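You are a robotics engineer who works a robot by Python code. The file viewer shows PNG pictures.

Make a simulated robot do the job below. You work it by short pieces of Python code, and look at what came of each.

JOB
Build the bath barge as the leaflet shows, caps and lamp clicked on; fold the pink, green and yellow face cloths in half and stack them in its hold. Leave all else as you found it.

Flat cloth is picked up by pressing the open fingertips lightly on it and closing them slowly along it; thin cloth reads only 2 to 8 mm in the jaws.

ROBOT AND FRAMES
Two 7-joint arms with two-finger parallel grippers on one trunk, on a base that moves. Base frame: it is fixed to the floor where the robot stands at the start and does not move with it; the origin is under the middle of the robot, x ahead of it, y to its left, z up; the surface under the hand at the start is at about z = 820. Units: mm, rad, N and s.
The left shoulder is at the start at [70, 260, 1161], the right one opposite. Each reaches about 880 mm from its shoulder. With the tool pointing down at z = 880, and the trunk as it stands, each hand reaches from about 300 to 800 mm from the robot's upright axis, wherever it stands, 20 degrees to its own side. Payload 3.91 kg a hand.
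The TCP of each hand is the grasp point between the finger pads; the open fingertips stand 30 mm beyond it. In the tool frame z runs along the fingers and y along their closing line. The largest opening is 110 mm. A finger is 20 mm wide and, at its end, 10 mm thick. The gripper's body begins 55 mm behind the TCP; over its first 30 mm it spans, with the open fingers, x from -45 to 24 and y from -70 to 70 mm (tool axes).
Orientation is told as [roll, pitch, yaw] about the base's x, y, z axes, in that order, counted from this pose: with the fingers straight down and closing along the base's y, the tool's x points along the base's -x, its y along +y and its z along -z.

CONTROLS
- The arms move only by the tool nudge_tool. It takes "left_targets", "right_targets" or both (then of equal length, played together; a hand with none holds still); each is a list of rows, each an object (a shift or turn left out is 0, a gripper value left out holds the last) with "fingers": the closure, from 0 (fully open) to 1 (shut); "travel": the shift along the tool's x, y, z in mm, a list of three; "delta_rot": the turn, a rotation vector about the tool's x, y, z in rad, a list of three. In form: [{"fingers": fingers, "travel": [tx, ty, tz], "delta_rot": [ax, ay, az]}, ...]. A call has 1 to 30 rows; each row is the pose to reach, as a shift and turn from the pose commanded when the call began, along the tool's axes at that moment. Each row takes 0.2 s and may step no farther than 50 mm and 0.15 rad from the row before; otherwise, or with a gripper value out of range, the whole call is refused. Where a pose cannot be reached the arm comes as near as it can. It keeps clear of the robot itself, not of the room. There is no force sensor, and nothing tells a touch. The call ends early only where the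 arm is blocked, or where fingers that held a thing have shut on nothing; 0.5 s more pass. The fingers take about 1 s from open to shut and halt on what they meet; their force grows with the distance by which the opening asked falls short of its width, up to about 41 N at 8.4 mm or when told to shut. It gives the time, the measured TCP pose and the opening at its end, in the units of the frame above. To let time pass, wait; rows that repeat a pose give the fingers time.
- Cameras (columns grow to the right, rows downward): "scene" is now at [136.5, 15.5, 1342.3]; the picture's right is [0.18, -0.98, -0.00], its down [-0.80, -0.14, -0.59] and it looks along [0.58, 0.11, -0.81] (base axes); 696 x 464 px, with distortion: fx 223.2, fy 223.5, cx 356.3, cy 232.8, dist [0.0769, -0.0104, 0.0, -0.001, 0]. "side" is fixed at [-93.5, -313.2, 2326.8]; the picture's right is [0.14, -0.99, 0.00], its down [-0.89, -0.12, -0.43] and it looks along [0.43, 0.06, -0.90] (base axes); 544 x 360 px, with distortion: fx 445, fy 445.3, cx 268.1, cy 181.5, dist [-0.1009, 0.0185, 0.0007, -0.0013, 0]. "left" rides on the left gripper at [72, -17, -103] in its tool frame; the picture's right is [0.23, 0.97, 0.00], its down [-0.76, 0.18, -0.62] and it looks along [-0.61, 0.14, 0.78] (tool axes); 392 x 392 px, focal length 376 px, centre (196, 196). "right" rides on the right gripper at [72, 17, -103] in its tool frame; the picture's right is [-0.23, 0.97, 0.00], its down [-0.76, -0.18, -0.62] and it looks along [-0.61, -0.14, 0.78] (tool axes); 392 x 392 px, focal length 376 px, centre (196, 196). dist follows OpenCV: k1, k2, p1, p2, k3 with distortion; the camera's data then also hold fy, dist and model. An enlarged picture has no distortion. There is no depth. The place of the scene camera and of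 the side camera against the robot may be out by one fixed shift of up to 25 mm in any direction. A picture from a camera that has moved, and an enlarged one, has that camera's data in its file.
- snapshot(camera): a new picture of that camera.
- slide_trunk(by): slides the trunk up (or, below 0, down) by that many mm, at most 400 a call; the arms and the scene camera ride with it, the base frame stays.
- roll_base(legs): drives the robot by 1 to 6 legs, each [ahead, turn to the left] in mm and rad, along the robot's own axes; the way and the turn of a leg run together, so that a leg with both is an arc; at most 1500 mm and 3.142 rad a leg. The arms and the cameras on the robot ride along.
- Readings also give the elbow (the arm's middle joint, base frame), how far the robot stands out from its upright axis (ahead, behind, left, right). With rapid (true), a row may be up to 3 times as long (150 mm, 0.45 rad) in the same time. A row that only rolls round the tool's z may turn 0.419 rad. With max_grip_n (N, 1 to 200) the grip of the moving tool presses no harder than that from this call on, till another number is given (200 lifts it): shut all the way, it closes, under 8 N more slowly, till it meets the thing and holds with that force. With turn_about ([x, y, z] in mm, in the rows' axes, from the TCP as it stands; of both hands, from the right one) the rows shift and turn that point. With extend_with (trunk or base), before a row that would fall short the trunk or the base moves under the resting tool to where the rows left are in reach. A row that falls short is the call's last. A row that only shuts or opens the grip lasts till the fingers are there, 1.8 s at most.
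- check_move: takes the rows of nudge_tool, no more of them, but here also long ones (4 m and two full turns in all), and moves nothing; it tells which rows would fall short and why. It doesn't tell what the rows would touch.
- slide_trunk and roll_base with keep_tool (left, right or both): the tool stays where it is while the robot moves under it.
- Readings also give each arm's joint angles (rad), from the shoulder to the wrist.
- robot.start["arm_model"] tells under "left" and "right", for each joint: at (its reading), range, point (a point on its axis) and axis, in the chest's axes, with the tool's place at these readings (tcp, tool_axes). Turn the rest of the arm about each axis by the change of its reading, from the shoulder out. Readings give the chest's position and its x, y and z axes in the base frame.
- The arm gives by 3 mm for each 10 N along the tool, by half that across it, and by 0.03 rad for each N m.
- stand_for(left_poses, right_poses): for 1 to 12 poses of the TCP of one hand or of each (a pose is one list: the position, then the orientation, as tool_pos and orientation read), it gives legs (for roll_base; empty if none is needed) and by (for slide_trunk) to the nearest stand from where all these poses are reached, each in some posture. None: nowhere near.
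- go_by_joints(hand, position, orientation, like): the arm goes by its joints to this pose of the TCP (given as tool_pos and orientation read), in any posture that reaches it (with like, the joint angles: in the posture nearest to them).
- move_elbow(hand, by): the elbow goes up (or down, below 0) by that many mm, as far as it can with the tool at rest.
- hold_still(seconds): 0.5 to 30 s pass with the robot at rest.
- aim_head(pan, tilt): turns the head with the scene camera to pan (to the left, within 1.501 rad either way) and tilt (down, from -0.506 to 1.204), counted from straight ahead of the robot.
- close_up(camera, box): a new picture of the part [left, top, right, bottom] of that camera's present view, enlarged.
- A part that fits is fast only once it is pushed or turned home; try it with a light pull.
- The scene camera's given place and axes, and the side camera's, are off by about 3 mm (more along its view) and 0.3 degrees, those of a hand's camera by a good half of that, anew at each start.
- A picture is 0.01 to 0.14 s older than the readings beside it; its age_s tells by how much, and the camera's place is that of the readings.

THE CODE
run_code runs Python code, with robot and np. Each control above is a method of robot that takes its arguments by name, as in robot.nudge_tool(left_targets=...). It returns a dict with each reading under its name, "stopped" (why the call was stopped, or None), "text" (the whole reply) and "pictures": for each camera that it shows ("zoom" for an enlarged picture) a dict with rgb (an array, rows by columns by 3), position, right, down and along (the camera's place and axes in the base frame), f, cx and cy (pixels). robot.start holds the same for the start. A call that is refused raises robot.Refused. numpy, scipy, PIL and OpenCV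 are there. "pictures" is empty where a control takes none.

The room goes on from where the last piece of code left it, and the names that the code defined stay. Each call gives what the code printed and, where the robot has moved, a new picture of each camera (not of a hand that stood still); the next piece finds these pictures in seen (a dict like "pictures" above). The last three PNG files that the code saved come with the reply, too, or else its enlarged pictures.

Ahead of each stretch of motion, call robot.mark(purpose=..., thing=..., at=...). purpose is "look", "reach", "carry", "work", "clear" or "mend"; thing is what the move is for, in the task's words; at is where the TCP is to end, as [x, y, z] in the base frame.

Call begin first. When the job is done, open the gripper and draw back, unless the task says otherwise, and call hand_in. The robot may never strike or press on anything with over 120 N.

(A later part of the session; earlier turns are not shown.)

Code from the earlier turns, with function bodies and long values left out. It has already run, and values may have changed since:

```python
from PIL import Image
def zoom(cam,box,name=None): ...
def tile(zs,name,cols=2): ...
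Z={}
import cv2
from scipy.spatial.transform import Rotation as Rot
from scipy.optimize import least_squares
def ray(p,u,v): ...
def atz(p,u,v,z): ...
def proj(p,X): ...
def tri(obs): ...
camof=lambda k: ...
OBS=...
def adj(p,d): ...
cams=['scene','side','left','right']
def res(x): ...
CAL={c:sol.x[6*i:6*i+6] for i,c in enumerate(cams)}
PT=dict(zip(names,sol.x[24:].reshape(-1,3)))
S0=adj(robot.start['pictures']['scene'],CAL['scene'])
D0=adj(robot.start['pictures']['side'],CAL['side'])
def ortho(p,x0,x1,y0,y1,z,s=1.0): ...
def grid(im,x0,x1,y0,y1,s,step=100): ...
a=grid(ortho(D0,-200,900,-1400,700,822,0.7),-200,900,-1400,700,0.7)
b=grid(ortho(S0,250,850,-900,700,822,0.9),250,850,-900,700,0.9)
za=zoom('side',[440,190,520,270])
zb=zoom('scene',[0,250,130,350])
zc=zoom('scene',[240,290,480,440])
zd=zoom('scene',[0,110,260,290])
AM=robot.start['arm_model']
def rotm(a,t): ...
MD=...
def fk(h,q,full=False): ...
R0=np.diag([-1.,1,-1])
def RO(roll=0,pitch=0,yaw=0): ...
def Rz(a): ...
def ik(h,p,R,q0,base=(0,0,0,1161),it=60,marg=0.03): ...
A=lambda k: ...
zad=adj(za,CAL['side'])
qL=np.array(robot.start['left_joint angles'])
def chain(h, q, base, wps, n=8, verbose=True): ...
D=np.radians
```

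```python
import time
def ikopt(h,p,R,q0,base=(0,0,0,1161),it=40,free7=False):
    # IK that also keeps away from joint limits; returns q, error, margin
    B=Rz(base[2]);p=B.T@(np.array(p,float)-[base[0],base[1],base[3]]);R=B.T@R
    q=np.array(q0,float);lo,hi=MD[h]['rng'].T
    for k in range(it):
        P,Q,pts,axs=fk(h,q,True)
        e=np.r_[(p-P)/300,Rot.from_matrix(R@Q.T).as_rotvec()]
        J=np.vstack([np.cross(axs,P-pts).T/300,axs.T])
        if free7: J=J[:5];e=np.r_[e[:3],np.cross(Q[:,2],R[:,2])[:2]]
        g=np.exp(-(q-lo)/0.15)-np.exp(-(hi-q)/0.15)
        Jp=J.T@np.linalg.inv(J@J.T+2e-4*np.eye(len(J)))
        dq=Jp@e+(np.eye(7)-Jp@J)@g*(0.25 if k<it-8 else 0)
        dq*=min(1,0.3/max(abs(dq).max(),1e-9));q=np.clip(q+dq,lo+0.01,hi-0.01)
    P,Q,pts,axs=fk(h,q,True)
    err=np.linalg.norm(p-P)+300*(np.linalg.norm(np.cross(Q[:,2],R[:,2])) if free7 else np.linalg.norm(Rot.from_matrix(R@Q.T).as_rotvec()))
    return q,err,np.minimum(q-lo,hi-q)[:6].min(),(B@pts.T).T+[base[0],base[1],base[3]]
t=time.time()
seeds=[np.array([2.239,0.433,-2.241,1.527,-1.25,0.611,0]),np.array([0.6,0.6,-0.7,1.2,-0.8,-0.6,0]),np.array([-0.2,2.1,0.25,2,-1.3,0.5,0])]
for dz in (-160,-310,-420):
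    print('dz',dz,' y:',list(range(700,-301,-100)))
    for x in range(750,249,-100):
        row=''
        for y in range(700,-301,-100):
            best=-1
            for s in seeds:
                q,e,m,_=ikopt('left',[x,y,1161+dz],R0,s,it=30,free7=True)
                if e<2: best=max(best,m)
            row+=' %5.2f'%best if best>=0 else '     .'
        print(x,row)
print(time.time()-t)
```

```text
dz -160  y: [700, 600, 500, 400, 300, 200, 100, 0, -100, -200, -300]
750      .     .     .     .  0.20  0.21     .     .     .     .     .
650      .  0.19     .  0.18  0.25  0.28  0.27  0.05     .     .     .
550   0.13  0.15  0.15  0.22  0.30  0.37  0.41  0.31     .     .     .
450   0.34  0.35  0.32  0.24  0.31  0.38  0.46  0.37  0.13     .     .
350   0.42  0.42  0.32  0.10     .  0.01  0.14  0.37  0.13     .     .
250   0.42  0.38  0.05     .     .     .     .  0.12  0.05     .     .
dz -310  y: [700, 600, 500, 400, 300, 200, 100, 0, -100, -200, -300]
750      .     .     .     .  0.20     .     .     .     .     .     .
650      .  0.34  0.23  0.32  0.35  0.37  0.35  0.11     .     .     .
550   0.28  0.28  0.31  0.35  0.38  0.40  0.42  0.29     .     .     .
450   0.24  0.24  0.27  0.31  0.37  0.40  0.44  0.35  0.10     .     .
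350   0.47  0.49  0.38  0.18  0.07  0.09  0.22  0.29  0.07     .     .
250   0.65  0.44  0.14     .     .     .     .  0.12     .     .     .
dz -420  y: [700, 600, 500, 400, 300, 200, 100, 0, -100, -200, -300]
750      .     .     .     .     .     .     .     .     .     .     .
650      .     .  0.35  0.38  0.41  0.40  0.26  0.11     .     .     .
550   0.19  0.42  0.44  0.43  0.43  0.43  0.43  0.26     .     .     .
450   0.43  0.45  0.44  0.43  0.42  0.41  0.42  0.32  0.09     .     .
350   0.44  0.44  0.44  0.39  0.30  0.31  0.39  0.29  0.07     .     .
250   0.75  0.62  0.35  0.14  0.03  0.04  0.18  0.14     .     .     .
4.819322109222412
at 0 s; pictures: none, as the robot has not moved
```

```python
print('table back edge',atz(A('s1'),103,96,822),atz(A('s1'),690,146,822),atz(A('s2'),690,145,822),atz(A('s3'),575,56,822))
ws=adj(zoom('scene',[290,20,560,200]),CAL['scene']);wd=adj(zoom('side',[140,20,330,150]),CAL['side'])
from scipy.ndimage import gaussian_filter as gf
def wallim(p,x0,sl=-0.035):
    ys=np.arange(150,-380,-2.);zs=np.arange(1130,880,-2.)
    Zz,Y=np.meshgrid(zs,ys,indexing='ij');G=np.stack([x0+sl*Y,Y,Zz],-1)
    uv=proj(p,G.reshape(-1,3)).reshape(len(zs),len(ys),2).astype(np.float32)
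    g=cv2.remap(gf(p['rgb'].astype(np.float32).mean(2),1),uv[...,0],uv[...,1],cv2.INTER_LINEAR,borderMode=cv2.BORDER_REPLICATE)
    g=np.log(g);return (gf(g,2)-gf(g,10))[12:-12,12:-12]
for x0 in range(735,830,5):
    a,b=wallim(ws,x0),wallim(wd,x0);print(x0,round(np.corrcoef(a.ravel(),b.ravel())[0,1],3),end=' | ')
g1=zoom('scene',[170,0,340,150]);g2=zoom('side',[30,70,160,165])
tile([g1,g2,np.clip(128+4000*wallim(ws,770),0,255).astype(np.uint8),np.clip(128+4000*wallim(wd,770),0,255).astype(np.uint8)],'a.png')
```

```text
table back edge [734.62 528.27 822.  ] [749.66 193.19 822.  ] [ 761.42 -151.95  822.  ] [ 771.86 -426.22  822.  ]
735 0.041 | 740 0.136 | 745 0.312 | 750 0.53 | 755 0.742 | 760 0.87 | 765 0.856 | 770 0.707 | 775 0.488 | 780 0.273 | 785 0.098 | 790 -0.028 | 795 -0.113 | 800 -0.149 | 805 -0.137 | 810 -0.09 | 815 -0.032 | 820 0.018 | 825 0.044 |
at 0 s; pictures: a.png
```

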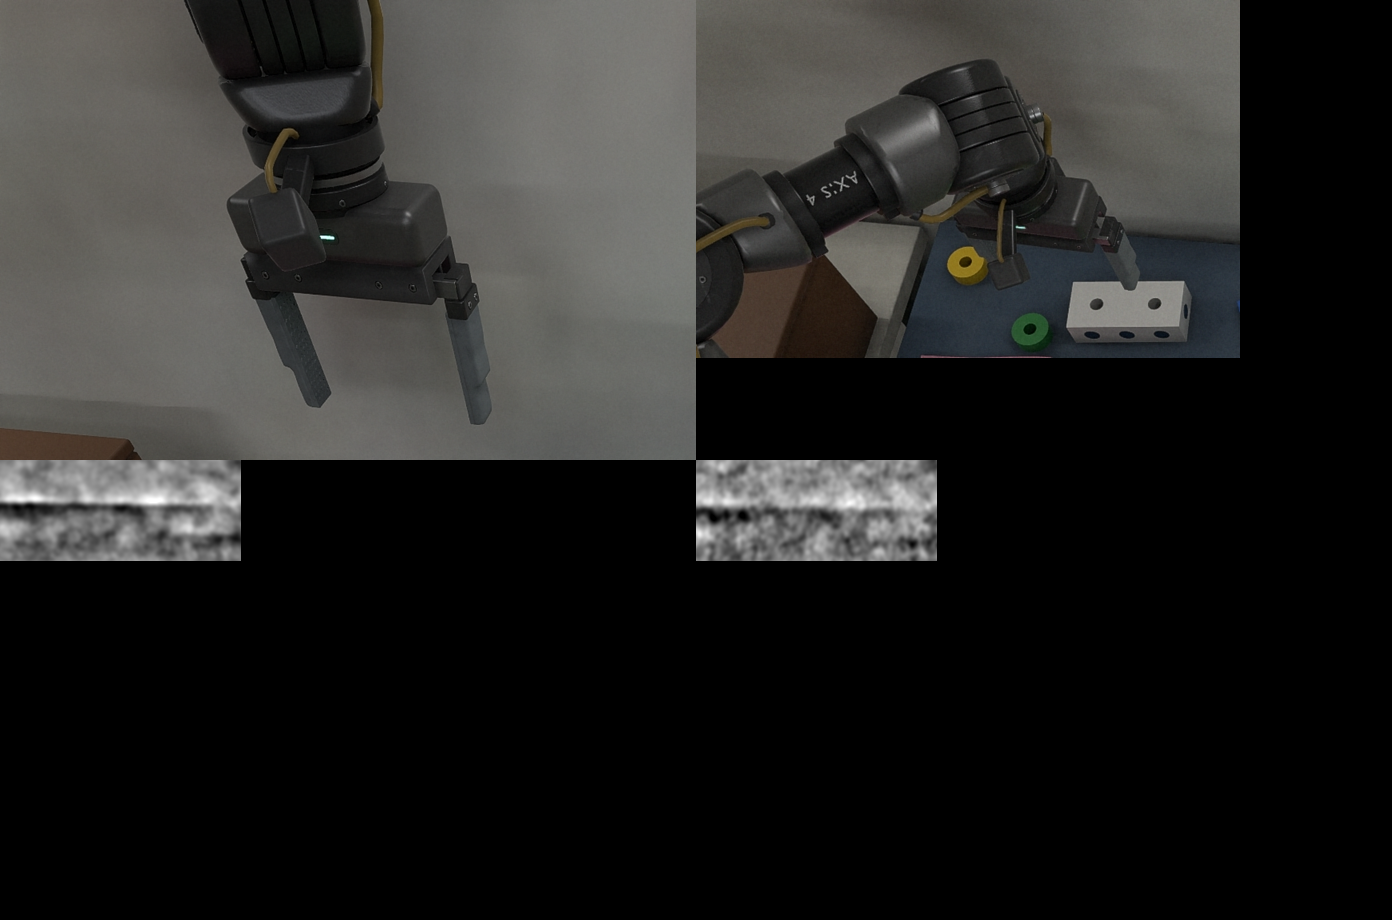

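```python
POS_L=[('cab',[642,290,866],(0,0,-81.4)),('cabP',[453,-439,1020],(0,0,-177.5)),('cabD',[453,-439,916],(0,0,-177.5)),('roof',[672,120,853],(0,0,-64.6)),
('y1',[672,479,854],(0,-10,0)),('y2',[707,-34,854],(0,-15,0)),('g1',[609,388,854],(0,0,-30)),('g2',[589,-397,854],(0,0,-100)),('k1',[646,-24,854],(0,0,-45)),('k2',[670,-99,854],(0,0,-45)),
('pF',[483,-438,1020],(0,0,-135)),('pN',[423,-440,1020],(0,0,-135)),('pNd',[423,-440,945],(0,0,-135))]
mir=np.array([1,1,1,1,1,1,1.])
seeds=[np.array([2.239,0.433,-2.241,1.527,-1.25,0.611,0]),np.array([0.6,0.6,-0.7,1.2,-0.8,-0.6,0]),np.array([1.2,1.2,-1.4,1.5,-1.2,0.,0])]
def best(h,p,R,base,free7=True):
    b=(-1,None,None)
    for s in seeds:
        s=s.copy()
        if h=='right': s[6]=0
        q,e,m,pts=ikopt(h,p,R,s,base,it=35,free7=free7)
        if e<2 and m>b[0]: b=(m,q,pts)
    return b
t=time.time()
print([n for n,_,_ in POS_L])
for hd in(-0.7,-0.85,-1.0):
  for d in(0,80,150):
    for zc in (1161,1261):
        base=(d*np.cos(hd),d*np.sin(hd),hd,zc)
        print(hd,d,zc,np.array([best('left',p,RO(*D(o)),base)[0] for n,p,o in POS_L]))
print(time.time()-t)
```

```text
['cab', 'cabP', 'cabD', 'roof', 'y1', 'y2', 'g1', 'g2', 'k1', 'k2', 'pF', 'pN', 'pNd']
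-0.7 0 1161 [ 0.38 -1.    0.02  0.24  0.61  0.35  0.57  0.2   0.33  0.36  0.04 -1.   -1.  ]
-0.7 0 1261 [ 0.39  0.02  0.04  0.44  0.81  0.46  0.76 -1.    0.45  0.44  0.05 -1.   -1.  ]
-0.7 80 1161 [0.5  0.18 0.19 0.14 0.54 0.3  0.49 0.36 0.3  0.35 0.2  0.16 0.16]
-0.7 80 1261 [0.63 0.19 0.18 0.43 0.76 0.45 0.71 0.31 0.43 0.44 0.21 0.16 0.15]
-0.7 150 1161 [0.43 0.26 0.25 0.16 0.53 0.24 0.42 0.42 0.21 0.32 0.29 0.22 0.21]
-0.7 150 1261 [0.56 0.25 0.23 0.44 0.79 0.41 0.67 0.44 0.39 0.43 0.29 0.2  0.19]
-0.85 0 1161 [0.53 0.27 0.3  0.1  0.55 0.29 0.49 0.29 0.27 0.32 0.26 0.25 0.28]
-0.85 0 1261 [0.71 0.3  0.28 0.44 0.79 0.46 0.69 0.38 0.44 0.45 0.3  0.28 0.27]
-0.85 80 1161 [0.47 0.41 0.42 0.44 0.57 0.21 0.44 0.39 0.2  0.28 0.4  0.39 0.39]
-0.85 80 1261 [0.65 0.42 0.41 0.53 0.74 0.45 0.71 0.43 0.42 0.43 0.41 0.38 0.37]
-0.85 150 1161 [0.37 0.46 0.46 0.32 0.33 0.11 0.48 0.41 0.09 0.23 0.45 0.44 0.42]
-0.85 150 1261 [0.64 0.46 0.45 0.48 0.47 0.4  0.76 0.44 0.34 0.42 0.45 0.41 0.4 ]
-1.0 0 1161 [0.44 0.33 0.37 0.56 0.39 0.2  0.46 0.35 0.16 0.25 0.3  0.35 0.38]
-1.0 0 1261 [0.65 0.37 0.4  0.68 0.61 0.47 0.74 0.41 0.43 0.44 0.36 0.39 0.4 ]
-1.0 80 1161 [0.39 0.4  0.42 0.43 0.29 0.07 0.4  0.38 0.17 0.16 0.38 0.42 0.43]
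-1.0 80 1261 [0.67 0.42 0.42 0.6  0.31 0.47 0.64 0.44 0.44 0.43 0.4  0.43 0.43]
-1.0 150 1161 [0.43 0.43 0.44 0.4  0.25 0.21 0.2  0.38 0.17 0.04 0.41 0.45 0.46]
-1.0 150 1261 [0.7  0.44 0.42 0.54 0.3  0.39 0.44 0.43 0.35 0.43 0.42 0.45 0.43]
5.741756916046143
at 0 s; pictures: none, as the robot has not moved
```

```python
for d in (80,130,180):
    bx,by=d*np.cos(-0.85),d*np.sin(-0.85)
    print('d',d,bx,by)
    for hd in (-0.2,0,0.2):
        print(' bow',hd,np.array([best('right',p,R0,(bx,by,hd,1261))[0] for p in ([469,-830,970],[469,-830,905],[646,-186,854],[652,-316,854],[415,-358,856])]))
    for nm,c,zs,hds in (('pink',(460,370),(852,1050),(0.3,0.5,0.7)),('green',(470,83),(852,1050),(0,0.25)),('yel',(482,-205),(852,1050),(-0.2,0)),('hold',(540,-632),(1000,),(-0.5,-0.7,-0.9)),('hold',(405,-632),(870,),(-0.5,-0.7,-0.9))):
        for hd in hds:
            print(' ',nm,hd,np.array([best(h,[c[0],c[1]+s*95,z],R0,(bx,by,hd,1261))[0] for z in zs for h,s in(('left',1),('right',-1))]))
```

```text
d 80 52.79865167079858 -60.10243241122342
 bow -0.2 [0.27 0.34 0.15 0.4  0.41]
 bow 0 [0.19 0.34 0.43 0.44 0.3 ]
 bow 0.2 [0.46 0.34 0.44 0.44 0.16]
  pink 0.3 [ 0.45 -1.    0.27 -1.  ]
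  pink 0.5 [0.44 0.03 0.33 0.07]
  pink 0.7 [0.39 0.32 0.32 0.35]
  green 0 [0.41 0.22 0.24 0.25]
  green 0.25 [0.43 0.44 0.45 0.44]
  yel -0.2 [0.41 0.43 0.44 0.44]
  yel 0 [0.21 0.42 0.25 0.28]
  hold -0.5 [-1.    0.32]
  hold -0.7 [-1 -1]
  hold -0.9 [ 0.19 -1.  ]
  hold -0.5 [-1.    0.41]
  hold -0.7 [-1.    0.38]
  hold -0.9 [ 0.13 -1.  ]
d 130 85.79780896504768 -97.66645266823805
 bow -0.2 [0.24 0.35 0.18 0.42 0.36]
 bow 0 [0.14 0.32 0.44 0.44 0.19]
 bow 0.2 [0.62 0.7  0.43 0.44 0.05]
  pink 0.3 [ 0.45 -1.    0.24 -1.  ]
  pink 0.5 [ 0.44 -1.    0.31 -1.  ]
  pink 0.7 [0.41 0.19 0.32 0.22]
  green 0 [0.37 0.12 0.11 0.15]
  green 0.25 [0.42 0.35 0.37 0.39]
  yel -0.2 [0.43 0.42 0.34 0.38]
  yel 0 [0.29 0.41 0.33 0.17]
  hold -0.5 [-1.    0.17]
  hold -0.7 [0.02 0.22]
  hold -0.9 [ 0.37 -1.  ]
  hold -0.5 [-1.    0.43]
  hold -0.7 [-1.    0.41]
  hold -0.9 [0.24 0.33]
d 180 118.7969662592968 -135.23047292525268
 bow -0.2 [0.23 0.35 0.16 0.43 0.26]
 bow 0 [0.04 0.28 0.42 0.43 0.1 ]
 bow 0.2 [ 0.58  0.69  0.43  0.43 -1.  ]
  pink 0.3 [ 0.45 -1.    0.2  -1.  ]
  pink 0.5 [ 0.44 -1.    0.28 -1.  ]
  pink 0.7 [0.42 0.03 0.31 0.08]
  green 0 [ 0.28  0.02 -1.    0.05]
  green 0.25 [0.41 0.23 0.25 0.27]
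  yel -0.2 [0.4  0.42 0.15 0.29]
  yel 0 [0.36 0.35 0.34 0.09]
  hold -0.5 [-1.    0.31]
  hold -0.7 [0.16 0.22]
  hold -0.9 [ 0.41 -1.  ]
  hold -0.5 [-1.    0.43]
  hold -0.7 [0.01 0.43]
  hold -0.9 [0.27 0.4 ]
at 0 s; pictures: none, as the robot has not moved
```

```python
robot.mark(purpose='look',thing='free room right of the robot, and the barge',at=robot.start['right_tool_pos'])
r=robot.aim_head(pan=-1.25,tilt=0.8)
print(r['text'])
```

```text
time: 1.9
left_tool_pos: [574.4, 274.4, 1069.7]
left_orientation: [0.002, 0.0, 0.0]
left_opening: 110.0
left_joint angles: [2.239, 0.433, -2.241, 1.527, -1.25, 0.611, 2.559]
left_elbow: [360.0, 397.0, 1365.0]
right_tool_pos: [379.0, -507.3, 1075.9]
right_orientation: [0.0, 0.0, 0.0]
right_opening: 110.0
right_joint angles: [-0.199, 2.168, 0.257, 2.021, -1.304, 0.527, 2.232]
right_elbow: [143.0, -569.0, 1370.0]
trunk travel left (down, up): [-671.0, 269.0]
robot x, y, heading: [0.3, 1.0, 0.003]
stands out: [630.0, 280.0, 480.0, 650.0]
chest position: [0.2, -0.2, 1161.2]
chest axes: [[1.0, 0.0, -0.0002], [0.0, 1.0, 0.0001], [0.0002, -0.0001, 1.0]]
head pan, tilt: [-1.25, 0.799]
at 2 s; pictures: scene, side
```

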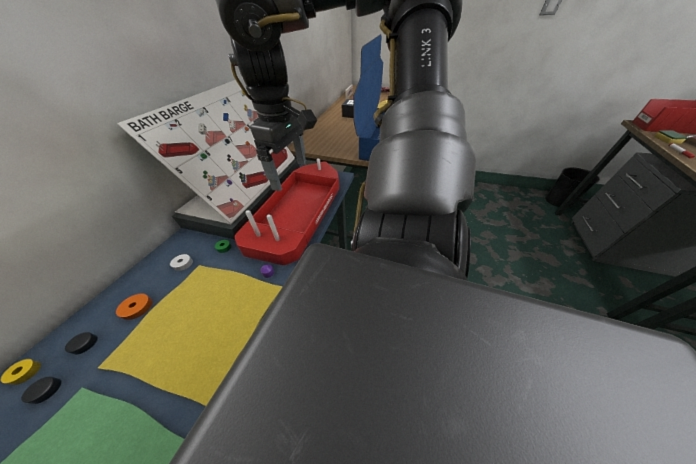

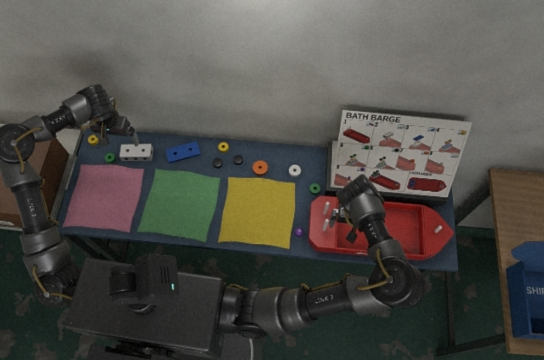

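```python
S1=seen['scene'];print({a:b for a,b in S1.items() if a!='rgb'})
print('other furniture',atz(S1,625,318,0),atz(S1,560,214,0),atz(S1,622,122,750))
Z['s5']=zoom('scene',[195,195,305,285]);Z['s6']=zoom('scene',[255,140,365,230]);Z['s7']=zoom('scene',[100,235,240,330]);Z['d7']=zoom('side',[290,165,360,215])
tile([Z['s5'],Z['s6'],Z['s7'],Z['d7']],'a.png')
```

```text
{'position': array([  81.1,  -93.2, 1355.7]), 'right': array([-0.95, -0.32,  0.  ]), 'down': array([-0.23,  0.68, -0.7 ]), 'along': array([ 0.22, -0.66, -0.72]), 'f': 223.2, 'cx': 356.3, 'cy': 232.8, 'fy': 223.5, 'dist': array([ 0.08, -0.01,  0.  , -0.  ,  0.  ]), 'model': 'radial', 'age_s': 0.051}
other furniture [-1209.48 -1180.46     0.  ] [-1122.82 -2120.46     0.  ] [-1009.86 -2091.91   750.  ]
at 2 s; pictures: a.png
```

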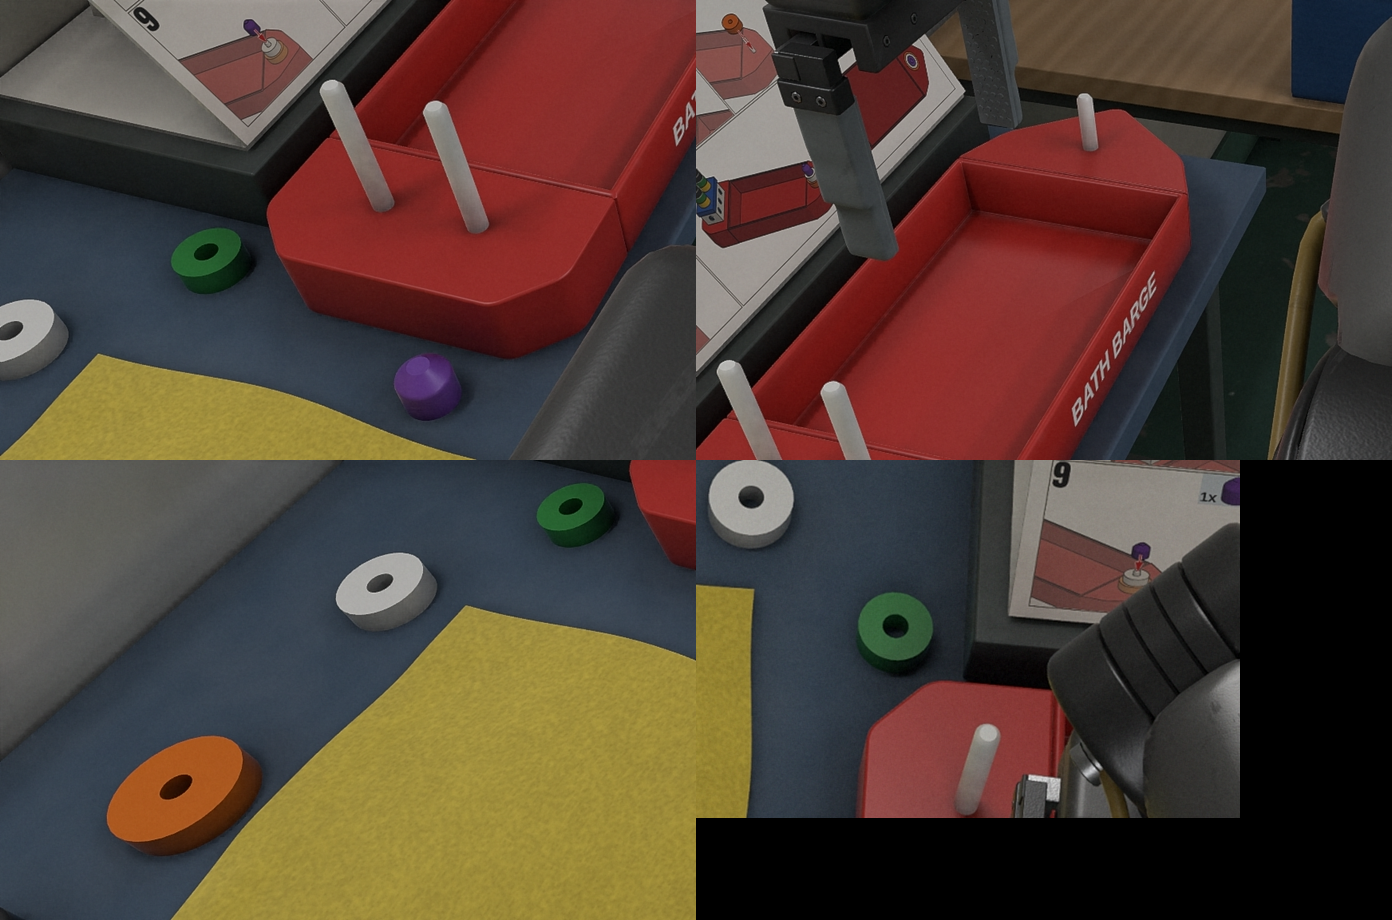

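```python
robot.mark(purpose='reach',thing='white cabin (stand for the stern parts)',at=[574,274,1070])
r=robot.slide_trunk(by=100,keep_tool='left');print(r['stopped'])
r=robot.roll_base(legs=[[0,-0.87],[80,0]],keep_tool='left');print(r['text'])
r=robot.aim_head(pan=0.55,tilt=0.9)
LAST=r
```

```text
None
time: 8.6
left_tool_pos: [576.8, 269.6, 1069.4]
left_orientation: [0.002, 0.002, -0.009]
left_opening: 110.0
left_joint angles: [2.407, 1.169, -2.431, 2.021, -1.384, 0.237, 2.744]
left_elbow: [436.0, 458.0, 1370.0]
right_tool_pos: [126.8, -620.6, 1175.4]
right_orientation: [0.002, 0.002, -0.44]
right_opening: 110.0
right_joint angles: [-0.202, 2.169, 0.253, 2.019, -1.299, 0.527, 2.232]
right_elbow: [-113.0, -575.0, 1471.0]
trunk travel left (down, up): [-772.0, 168.0]
robot x, y, heading: [-1.3, 3.0, -0.438]
stands out: [460.0, 280.0, 680.0, 650.0]
chest position: [0.3, -0.2, 1261.7]
chest axes: [[0.9044, -0.4267, -0.0003], [0.4267, 0.9044, 0.0001], [0.0002, -0.0002, 1.0]]
head pan, tilt: [-1.251, 0.799]
cut short: leg 1
at 11 s; pictures: scene, right, left, side
```

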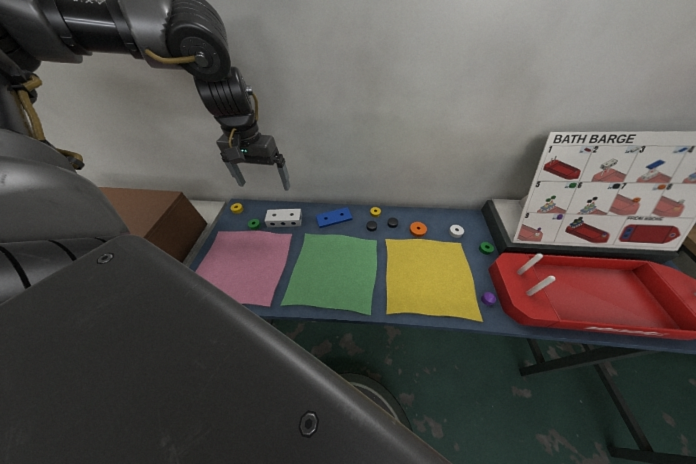

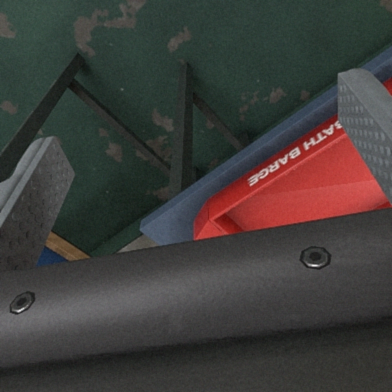

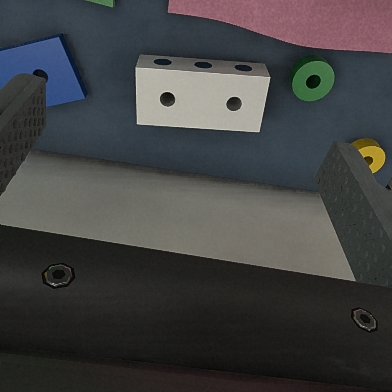

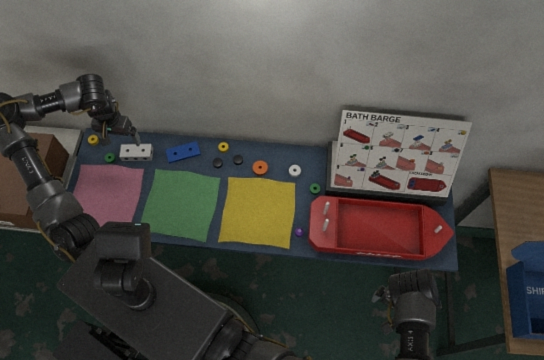

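```python
from scipy.spatial.transform import Slerp
def pose(h,r=None):
    r=r or LAST
    return np.array(r[h+'_tool_pos'],float),RO(*r[h+'_orientation'])
def basenow():
    c=LAST['chest position'];ax=LAST['chest axes']
    return (c[0],c[1],np.arctan2(ax[0][1],ax[0][0]),c[2])
def dense(p0,R0_,o0,wps,blend):
    # wps: dicts p,R,o(opening),v(mm per row)
    P=[p0];Rs=[R0_];O=[o0];V=[]
    for w in wps:
        P.append(np.array(w['p'],float) if w.get('p') is not None else P[-1]);Rs.append(w['R'] if w.get('R') is not None else Rs[-1]);O.append(w['o'] if w.get('o') is not None else O[-1]);V.append(w.get('v',45))
    T=[0]
    for i in range(len(V)):
        ang=np.linalg.norm(Rot.from_matrix(Rs[i].T@Rs[i+1]).as_rotvec())
        T.append(T[-1]+max(np.linalg.norm(P[i+1]-P[i])/V[i],ang/0.135,0.3))
    return np.array(T),np.array(P),Rs,O
def sample(T,P,Rs,O,n=None,blend=1.0):
    sl=Slerp(T,Rot.from_matrix(np.array(Rs)))
    tot=T[-1]+blend
    n=n or int(np.ceil(tot-1e-6))
    out=[]
    for k in range(1,n+1):
        t=k*tot/n
        ts=np.clip(np.linspace(t-blend,t,9),0,T[-1])
        p=np.mean([[np.interp(x,T,P[:,j]) for j in range(3)] for x in ts],0)
        R=sl(ts).mean().as_matrix()
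        o=None if O[-1] is None else float(np.interp(min(t,T[-1]),T,[x if x is not None else O[-1] for x in O]))
        out.append((p,R,o))
    return out
def torows(p0,Rc,S):
    rows=[]
    for p,R,o in S:
        d={'travel':[float(x) for x in Rc.T@(p-p0)],'delta_rot':[float(x) for x in Rot.from_matrix(Rc.T@R).as_rotvec()]}
        if o is not None: d['fingers']=float(np.clip(1-o/110,0,1))
        rows.append(d)
    return rows
OPEN={'left':110.,'right':110.}
def mkrows(h,wps,blend=1.0,n=None):
    p0,Rc=pose(h);useo=any(w.get('o') is not None for w in wps)
    T,P,Rs,O=dense(p0,Rc,OPEN[h],wps,blend)
    S=sample(T,P,Rs,O if useo else [None],n,blend)
    return torows(p0,Rc,S),O[-1],S
def brief(r):
    for h in('left','right'):
        print(h,r[h+'_tool_pos'],np.degrees(r[h+'_orientation']).round(2),'open',r[h+'_opening'],'q',r[h+'_joint angles'])
    ex=[l for l in r['text'].split('\n') if not l.startswith(('left_','right_','trunk','robot x','stands','chest','head','time'))]
    print('t',r['time'],'stopped',r['stopped'],ex)
def go(h,wps,blend=1.0,check=True,**kw):
    global LAST
    rows,o,S=mkrows(h,wps,blend)
    assert len(rows)<=30,len(rows)
    if check:
        c=robot.check_move(**{h+'_targets':rows})
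        if check=='only': print(len(rows),c['text']);return c
        if not okcheck(c): print('NOT RUN',c['text']);raise RuntimeError('check')
    LAST=robot.nudge_tool(**{h+'_targets':rows},**kw);OPEN[h]=o;brief(LAST);return LAST
def W(p=None,R=None,o=None,v=45): return dict(p=p,R=R,o=o,v=v)
def YW(yaw,pitch=0,roll=0): return RO(D(roll),D(pitch),D(yaw))
c=go('left',[W([641,290,945],YW(-81.4),76)],check='only');print({k:v for k,v in c.items() if k!='text'})
```

```text
12 every row is in reach
{'stopped': None, 'every row is in reach': '', 'pictures': {}}
at 11 s; pictures: scene, side
```

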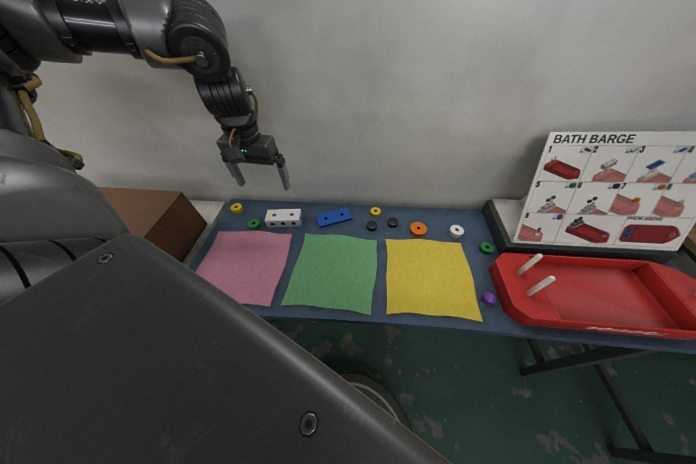

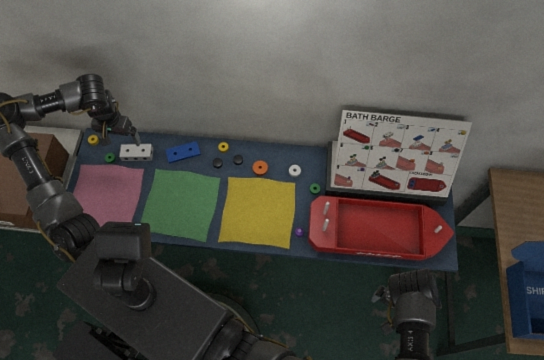

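```python
okcheck=lambda c:'every row is in reach' in c['text']
TP={}  # tool pose for each hand picture
def shot(key,cam,box):
    Z[key]=zoom(cam,box)
    if cam in('left','right'): TP[key]=pose(cam)
    return Z[key]
TP.update({k:(np.array(robot.start[camof(k)+'_tool_pos']),RO(*robot.start[camof(k)+'_orientation'])) for k in('l1','l2','l3','r1','r2','r3')})
robot.mark(purpose='reach',thing='white cabin',at=[642,290,866])
go('left',[W([641,290,945],YW(-81.4),76)])
shot('l4','left',[70,0,322,252])
Image.fromarray(cv2.resize(Z['l4']['rgb'],None,fx=2,fy=2,interpolation=cv2.INTER_CUBIC)).save('a.png')
```

```text
left [641.4, 290.6, 944.5] [ -0.11   0.   -81.3 ] open 76.0 q [1.881, 1.145, -2.246, 1.655, -1.173, 0.096, 1.077]
right [126.9, -620.1, 1175.6] [  0.11   0.11 -25.21] open 110.0 q [-0.202, 2.168, 0.251, 2.021, -1.297, 0.525, 2.232]
t 13.6 stopped None ["left joints allow a turn about the tool's z of: [4.014, -1.92]"]
at 14 s; pictures: scene, left, side, a.png
```

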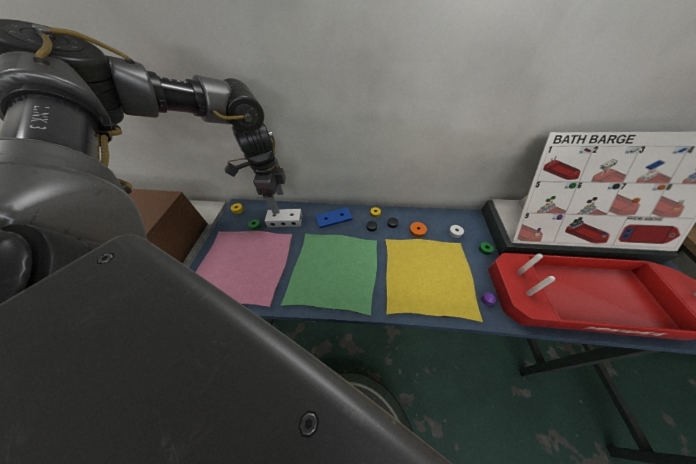

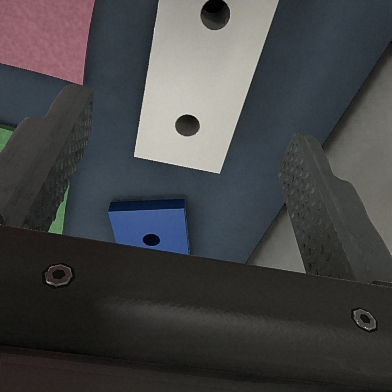

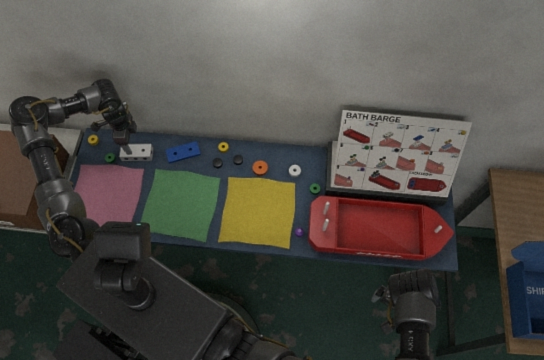

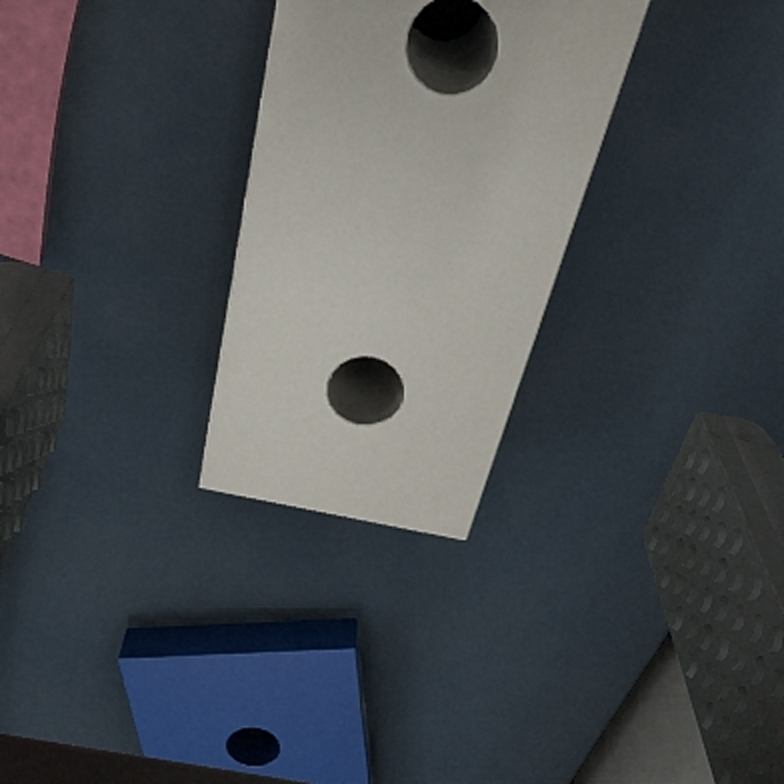

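```python
from scipy.ndimage import map_coordinates
def adjc(p,d):
    # correction in the camera's own axes
    q=dict(p);M=np.array([p['right'],p['down'],p['along']],float).T
    q['position']=np.array(p['position'],float)+M@d[:3];M=M@Rot.from_rotvec(d[3:6]).as_matrix()
    q['right'],q['down'],q['along']=M.T
    return q
def circ(p,uv,z,r,win=2.0,arc=None,draw=None,pol=0,it=2):
    # fit a horizontal circle (radius about r) at height z whose centre is near pixel uv
    c=atz(p,*uv,z);im=gf(p['rgb'].astype(float),(0.8,0.8,0))
    for _ in range(it):
        th=np.radians(np.arange(*(arc or (0,360)),5.));rs=np.linspace(r-win,r+win,81);E=[];S=[]
        for t in th:
            X=c+np.outer(rs,[np.cos(t),np.sin(t),0]);q=proj(p,X)
            if q.min()<1 or q[:,0].max()>im.shape[1]-2 or q[:,1].max()>im.shape[0]-2: continue
            v=np.stack([map_coordinates(im[...,k],[q[:,1],q[:,0]],order=1) for k in range(3)],1)
            dv=gf(np.gradient(v,axis=0),(1.5,0));g=np.linalg.norm(dv,axis=1)
            if pol: g=g*(np.sign(dv.sum(1))==pol)
            i=g.argmax()
            if 0<i<80: E.append(X[i]);S.append(g[i])
        E=np.array(E)
        s=least_squares(lambda x:np.hypot(E[:,0]-x[0],E[:,1]-x[1])-x[2],[c[0],c[1],r],loss='cauchy',f_scale=0.12)
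        c=np.array([s.x[0],s.x[1],z]);r=s.x[2];win=max(win*0.6,0.8)
    if draw is not None:
        for q in proj(p,E): cv2.circle(draw,(int(round(q[0])),int(round(q[1]))),1,(255,0,255),-1)
    return c,r,proj(p,c),float(np.median(abs(s.fun)))
def cpx(k,uv,z,r,**kw):
    c,rr,px,e=circ(Z[k],uv,z,r,**kw);print(k,c,'r %.2f'%rr,px,'res %.2f'%e);return (k,px[0],px[1])
o1=cpx('l1',(271,196),856,6.5);o2=cpx('l1',(118,184),856,6.5);o3=cpx('l4',(226,23),856,6.5);o4=cpx('l4',(183,195),856,6.5)
for o in([o1,o3],[o2,o4],[('l1',45,111),('l4',99.5,243.5)],[('l1',48,241),('l4',233,270)],[('l3',161,111),('l4',59.5,329)],[('l3',241,295),('l4',178,322.5)]):
    print(tri([(Z[k],u,v) for k,u,v in o]))
```

```text
l1 [639.51 318.97 856.  ] r 6.90 [271.04 196.38] res 0.04
l1 [648.33 259.68 856.  ] r 6.91 [118.06 184.52] res 0.03
l4 [638.41 322.35 856.  ] r 6.90 [225.62  22.7 ] res 0.04
l4 [647.08 263.25 856.  ] r 6.92 [182.28 195.27] res 0.06
(array([640.1 , 320.6 , 851.81]), [1.46, 1.46])
(array([648.96, 260.31, 851.85]), [1.33, 1.33])
(array([626.09, 228.92, 852.85]), [1.32, 1.32])
(array([680.4 , 236.23, 851.33]), [1.03, 1.03])
(array([622.68, 159.  , 830.54]), [1.13, 1.13])
(array([675.73, 183.18, 828.51]), [0.99, 0.99])
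at 14 s; pictures: none, as the robot has not moved
```

```python
def big(k,s=2,marks=None):
    im=cv2.resize(Z[k]['rgb'],None,fx=s,fy=s,interpolation=cv2.INTER_CUBIC)
    im=np.clip(im.astype(float)*1.5,0,255).astype(np.uint8)
    if marks is not None:
        for q in marks: cv2.drawMarker(im,(int((q[0]+.5)*s),int((q[1]+.5)*s)),(255,0,255),0,10,1)
    return im
shot('lfa','left',[20,70,120,170]);shot('lfb','left',[255,120,355,220])
p,R=pose('left');w=LAST['left_opening']/2
tile([big('lfa',2,proj(Z['lfa'],[p+R@[x,-w,30] for x in(-10,0,10)]+[p+R@[x,-w,0] for x in(-10,0,10)])),big('lfb',2,proj(Z['lfb'],[p+R@[x,w,30] for x in(-10,0,10)]+[p+R@[x,w,0] for x in(-10,0,10)]))],'a.png')
Z['s8']=zoom('scene',[222,165,322,235]);Z['s9']=zoom('scene',[465,235,575,315]);Z['s10']=zoom('scene',[345,190,475,260])
tile([Z['s8'],Z['s9'],Z['s10']],'b.png')
```

```text
at 14 s; pictures: a.png, b.png
```

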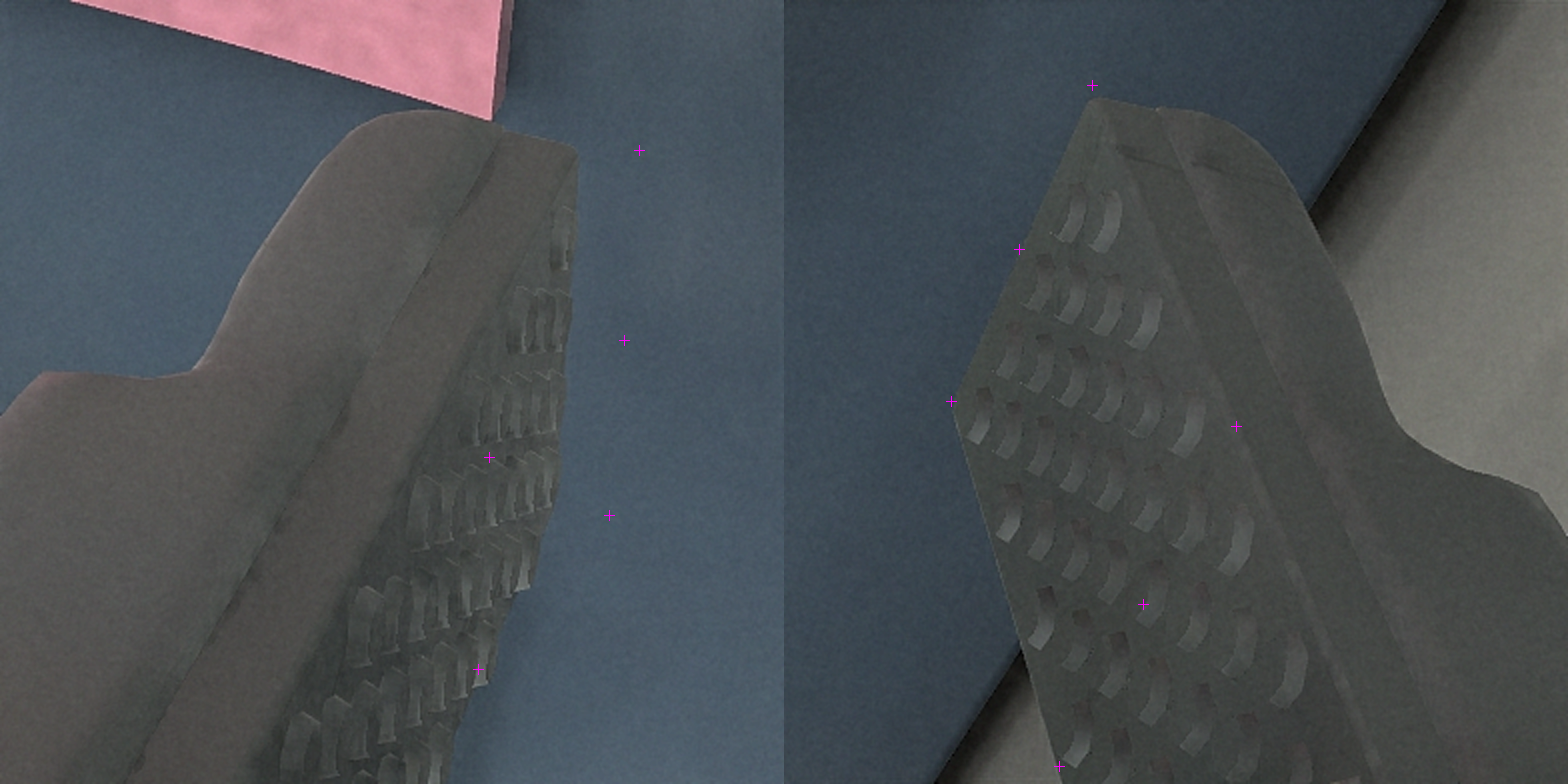

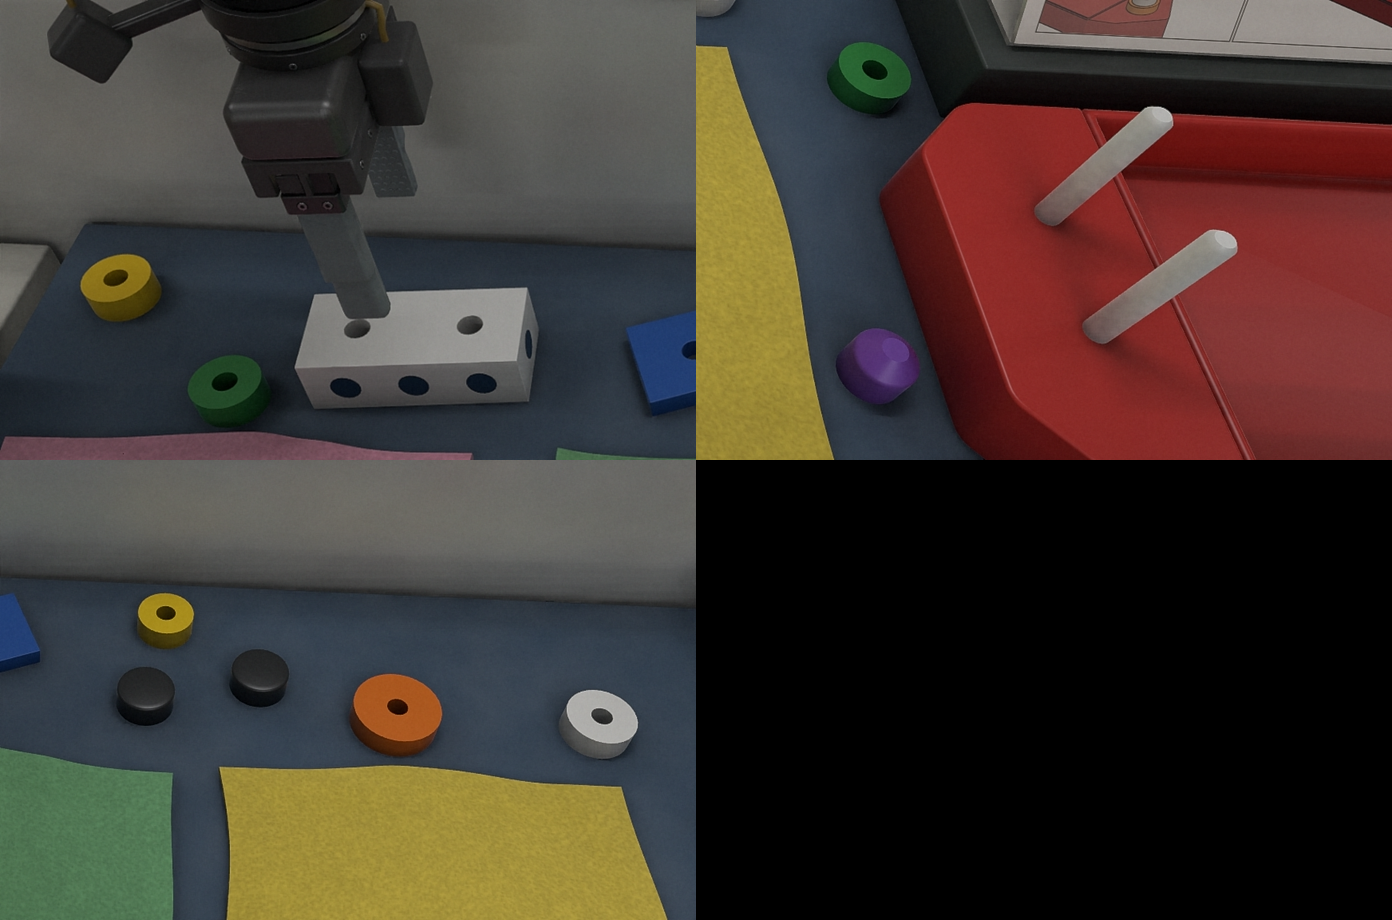

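```python
OBS['cabL']=[('s1',380,205),('d1',320,183),o1,o3,('s8',357,328)]
OBS['cabR']=[('s1',502,208),('d1',413,183),o2,o4,('s8',469.5,324.5)]
OBS['cNR']+=[('l4',99.5,243.5),('s8',516,361)];OBS['cFR']+=[('l4',233,270),('s8',527,288)];OBS['cFL']+=[('s8',314,294)];OBS['cNL']+=[('s8',296,366)]
OBS['cNLb']+=[('s8',314,407)];OBS['cNRb']+=[('s8',528,400)]
OBS['rNL']+=[('l4',59.5,329)];OBS['rFL']+=[('l4',178,322.5),('s8',626,326)];OBS['roofL']+=[('l4',126.3,373)]
OBS['g1']+=[('s8',224,381)];OBS['y1']+=[('s8',115,277)]
OBS['pegF']+=[('s9',463,116),('s5',331,87)];OBS['pegN']+=[('s9',526,240),('s5',435,107)]
OBS['g2']+=[('s9',178,69),('s5',205,251),('s7',570,46),('d7',199,166)];OBS['lamp']+=[('s9',198,349),('s5',417,364)]
OBS['y2']+=[('s10',165,152)];OBS['or']+=[('s10',397,246),('s7',176,326)];OBS['wh']+=[('s10',602,256),('s7',379,122)]
OBS['k1']+=[('s10',146,226)];OBS['k2']+=[('s10',260,209)]
OBS['pegB']=[('d5',367,176),('s6',388,95)]
FING={'left':[('lfa',289,74,1,-1,38.0),('lfa',276.5,257.5,-1,-1,38.0),('lfb',153.5,49,1,1,38.0),('lfb',84.5,201.5,-1,1,38.0)],'right':[]}
HEAD={k:0. for k in Z if k[0]=='s'}
for k in('s8','s9','s10'):HEAD[k]=basenow()[2]
SAME=[(['cabL','cabR','cFL','cFR','cNR','cNL'],0.3),(['roofL','roofR','rFL','rNL','rFR','rNR'],0.3),(['y1','y2','g1','g2'],0.3),(['pegF','pegN'],0.2),(['k1','k2'],0.5),(['cNLb','cNRb'],0.5)]
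from scipy.sparse import lil_matrix
def stopkey(k): return (camof(k),)+tuple(np.round(Z[k]['position'],0))
def corr(k,C=None,stop=True):
    C=C or CB;c=camof(k);p=adjc(Z[k],C[c])
    if c=='scene': p['position']=p['position']+Rz(HEAD.get(k,0))@C['shift']
    if stop and stopkey(k) in C:
        d=C[stopkey(k)];p=adj(p,d)
    return p
def BA(verbose=True):
    global CB,PT
    names=[n for n in OBS if len({stopkey(o[0]) for o in OBS[n]})>1]
    stops=sorted({stopkey(o[0]) for n in names for o in OBS[n] if camof(o[0])!='side'})
    keys=[(c,6) for c in cams]+[('shift',3),('fing',2)]+[(s,6) for s in stops]
    off=np.cumsum([0]+[n for _,n in keys])
    X0=np.array([PT[n] if n in PT else tri([(Z[k],u,v) for k,u,v in OBS[n]])[0] for n in names])
    used={o[0] for n in names for o in OBS[n]}
    byk={k:([i for i,n in enumerate(names) for o in OBS[n] if o[0]==k],np.array([o[1:3] for n in names for o in OBS[n] if o[0]==k])) for k in used}
    def un(x): return {k:x[off[i]:off[i+1]] for i,(k,_) in enumerate(keys)},x[off[-1]:].reshape(-1,3)
    def res(x):
        C,P=un(x);r=[]
        for k,(ii,uv) in byk.items(): r.append(((proj(corr(k,C),P[ii])-uv)/0.7).ravel())
        for h in FING:
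            for k,u,v,sx,sy,w in FING[h]:
                p,R=TP[k];r.append((proj(corr(k,C,False),p+R@[sx*(10+C['fing'][0]),sy*(w+C['fing'][1]),30])-[u,v])/2.5)
        r.append(C['fing']/[0.4,1.5])
        for c in cams:
            s={'scene':(3,0.005),'side':(14,0.005)}.get(c,(1.5,0.003));r+=[C[c][:3]/s[0],C[c][3:]/s[1]]
        r.append(C['shift']/14)
        for s in stops: r+=[C[s][:3]/(0.5),C[s][3:]/0.001]
        for g,s in SAME:
            z=np.array([P[names.index(n)][2] for n in g if n in names]);r.append((z-z.mean())/s)
        return np.concatenate(r)
    x0=np.r_[np.concatenate([CB.get(k,np.zeros(n)) for k,n in keys]),X0.ravel()]
    s=least_squares(res,x0,loss='soft_l1',f_scale=2,x_scale='jac',max_nfev=25)
    CB,P=un(s.x);PT.update(dict(zip(names,P)))
    if verbose:
        for k,_ in keys: print(k,CB[k][:3],np.degrees(CB[k][3:]))
        print('rms',np.sqrt(np.mean(s.fun**2)))
        for k,(ii,uv) in byk.items():
            e=np.linalg.norm(proj(corr(k),P[ii])-uv,axis=1)
            for i,ee in zip(ii,e):
                if ee>2.5: print('  outlier',k,names[i],round(ee,1))
CB={};t=time.time();BA();print(time.time()-t)
for n in PT: print(n,PT[n])
```

```text
scene [2.18 2.01 0.58] [-0.13  0.14 -0.03]
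side [1.69 7.08 5.55] [-0.22  0.05 -0.51]
left [ 0.79 -0.03 -0.09] [-0.02  0.13 -0.02]
right [-0.03  3.37 -0.09] [-0.24  0.01  0.18]
shift [-1.15 -3.08 -2.09] []
fing [-0.15  1.52] []
('left', np.float64(502.0), np.float64(257.0), np.float64(1173.0)) [0.07 0.68 0.6 ] [ 0.08 -0.02  0.1 ]
('left', np.float64(614.0), np.float64(359.0), np.float64(1048.0)) [-0.25 -0.99  0.49] [-0.07  0.02  0.02]
('right', np.float64(306.0), np.float64(-490.0), np.float64(1180.0)) [ 0.98 -0.11  1.39] [ 0.01 -0.09 -0.04]
('scene', np.float64(81.0), np.float64(-93.0), np.float64(1356.0)) [-0.26  0.31 -0.51] [0.01 0.04 0.01]
('scene', np.float64(136.0), np.float64(-11.0), np.float64(1448.0)) [-0.29 -1.31 -1.02] [-0.17  0.11 -0.12]
('scene', np.float64(136.0), np.float64(16.0), np.float64(1342.0)) [-0.68 -1.18 -0.81] [-0.16  0.12 -0.11]
rms 1.39690163885187
  outlier s8 rFL 2.7
  outlier d2 roofR 4.1
  outlier d2 rNL 3.5
  outlier d1 y1 4.7
  outlier s2 roofR 2.8
3.2527432441711426
cabL [638.91 321.86 857.69]
cabR [647.74 262.88 857.63]
cFL [661.06 353.67 857.4 ]
cFR [678.38 239.33 857.36]
cNR [625.6  231.37 857.3 ]
cNL [608.26 344.7  857.67]
cNLb [607.67 345.31 825.38]
cNRb [625.41 231.21 825.18]
g1 [610.01 390.69 838.22]
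pegF [ 489.01 -437.29  959.77]
pegN [ 428.7  -439.91  959.75]
g2 [ 595.35 -396.2   836.69]
lamp [ 419.   -357.61  851.56]
y1 [683.17 486.39 833.64]
y2 [718.82 -30.73 835.95]
roofL [662.81 146.18 834.75]
roofR [693.41  93.37 832.43]
rFL [674.83 186.7  834.06]
rNL [622.81 162.39 834.61]
rFR [729.32  75.91 833.66]
rNR [677.01  51.29 833.75]
or [ 651.88 -183.98  836.58]
wh [ 656.82 -313.75  838.28]
k1 [651.94 -21.43 834.13]
k2 [676.32 -96.12 833.48]
pegB [ 473.45 -825.88  920.63]
at 14 s; pictures: none, as the robot has not moved
```

```python
import inspect
BA(False);BA(False);BA()
for n in PT: print(n,PT[n])
```

```text
scene [ 2.9   3.9  -1.75] [-0.22  0.39  0.22]
side [ 3.57 11.89  6.81] [-0.18  0.01 -0.14]
left [ 0.94 -0.7   1.03] [-0.13  0.14  0.05]
right [-0.06  0.35  0.76] [-0.26  0.01  0.28]
shift [-1.35 -3.74 -5.06] []
fing [-0.17  1.19] []
('left', np.float64(502.0), np.float64(257.0), np.float64(1173.0)) [-0.04  0.47 -0.  ] [ 0.02 -0.01  0.02]
('left', np.float64(614.0), np.float64(359.0), np.float64(1048.0)) [ 0.03 -0.28  0.06] [-0.01 -0.01 -0.  ]
('right', np.float64(306.0), np.float64(-490.0), np.float64(1180.0)) [ 0.08 -0.02 -0.04] [ 0.01 -0.03 -0.02]
('scene', np.float64(81.0), np.float64(-93.0), np.float64(1356.0)) [0.03 0.01 0.05] [-0.01 -0.   -0.04]
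('scene', np.float64(136.0), np.float64(-11.0), np.float64(1448.0)) [ 0.24 -0.19 -0.19] [-0.02 -0.01 -0.01]
('scene', np.float64(136.0), np.float64(16.0), np.float64(1342.0)) [-0.34  0.05  0.13] [0.02 0.03 0.03]
rms 0.6547656647515671
  outlier d2 rNL 2.6
cabL [640.13 321.98 854.39]
cabR [648.87 262.58 854.32]
cFL [662.56 353.77 854.16]
cFR [679.62 238.83 854.04]
cNR [626.52 231.   854.07]
cNL [609.62 345.03 854.32]
cNLb [609.19 345.81 821.51]
cNRb [626.68 231.03 821.19]
g1 [610.73 390.47 836.46]
pegF [ 483.86 -437.42  958.78]
pegN [ 423.96 -439.94  958.74]
g2 [ 589.74 -396.54  836.6 ]
lamp [ 415.55 -357.78  849.65]
y1 [679.44 481.69 836.49]
y2 [715.9  -32.58 836.44]
roofL [663.06 145.25 832.16]
roofR [688.86  90.8  831.89]
rFL [675.5  186.14 831.62]
rNL [623.35 161.95 832.  ]
rFR [727.84  73.98 831.86]
rNR [675.62  49.61 831.78]
or [ 647.8  -185.39  836.18]
wh [ 652.69 -315.17  836.97]
k1 [648.1  -23.08 834.65]
k2 [671.49 -97.6  834.4 ]
pegB [ 467.89 -827.7   915.11]
at 14 s; pictures: none, as the robot has not moved
```

```python
TZ=821.3
def grip(h,o=0,force=None,n=1):
    global LAST
    kw={'max_grip_n':force} if force else {}
    LAST=robot.nudge_tool(**{h+'_targets':[{'fingers':1-o/110}]*n},**kw);OPEN[h]=o;brief(LAST);return LAST
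go('left',[W([644.4,292.3,890],YW(-81.6),v=30),W([644.4,292.3,864.5],v=14)])
grip('left',0,25)
```

```text
left [644.6, 291.8, 864.8] [ -0.11   0.11 -81.7 ] open 76.0 q [1.625, 1.107, -2.171, 1.541, -1.023, 0.04, 1.023]
right [127.1, -620.2, 1175.6] [  0.11   0.11 -25.21] open 110.0 q [-0.197, 2.173, 0.253, 2.018, -1.302, 0.532, 2.229]
t 14.9 stopped None ["left joints allow a turn about the tool's z of: [4.014, -2.094]"]
left [644.4, 291.6, 864.6] [ -0.11   0.11 -81.7 ] open 53.1 q [1.625, 1.107, -2.169, 1.539, -1.021, 0.04, 1.023]
right [126.8, -620.4, 1175.5] [  0.11   0.11 -25.21] open 110.0 q [-0.197, 2.173, 0.253, 2.018, -1.302, 0.532, 2.229]
t 16.4 stopped None ["left joints allow a turn about the tool's z of: [4.014, -2.094]"]
at 16 s; pictures: scene, left, side
```

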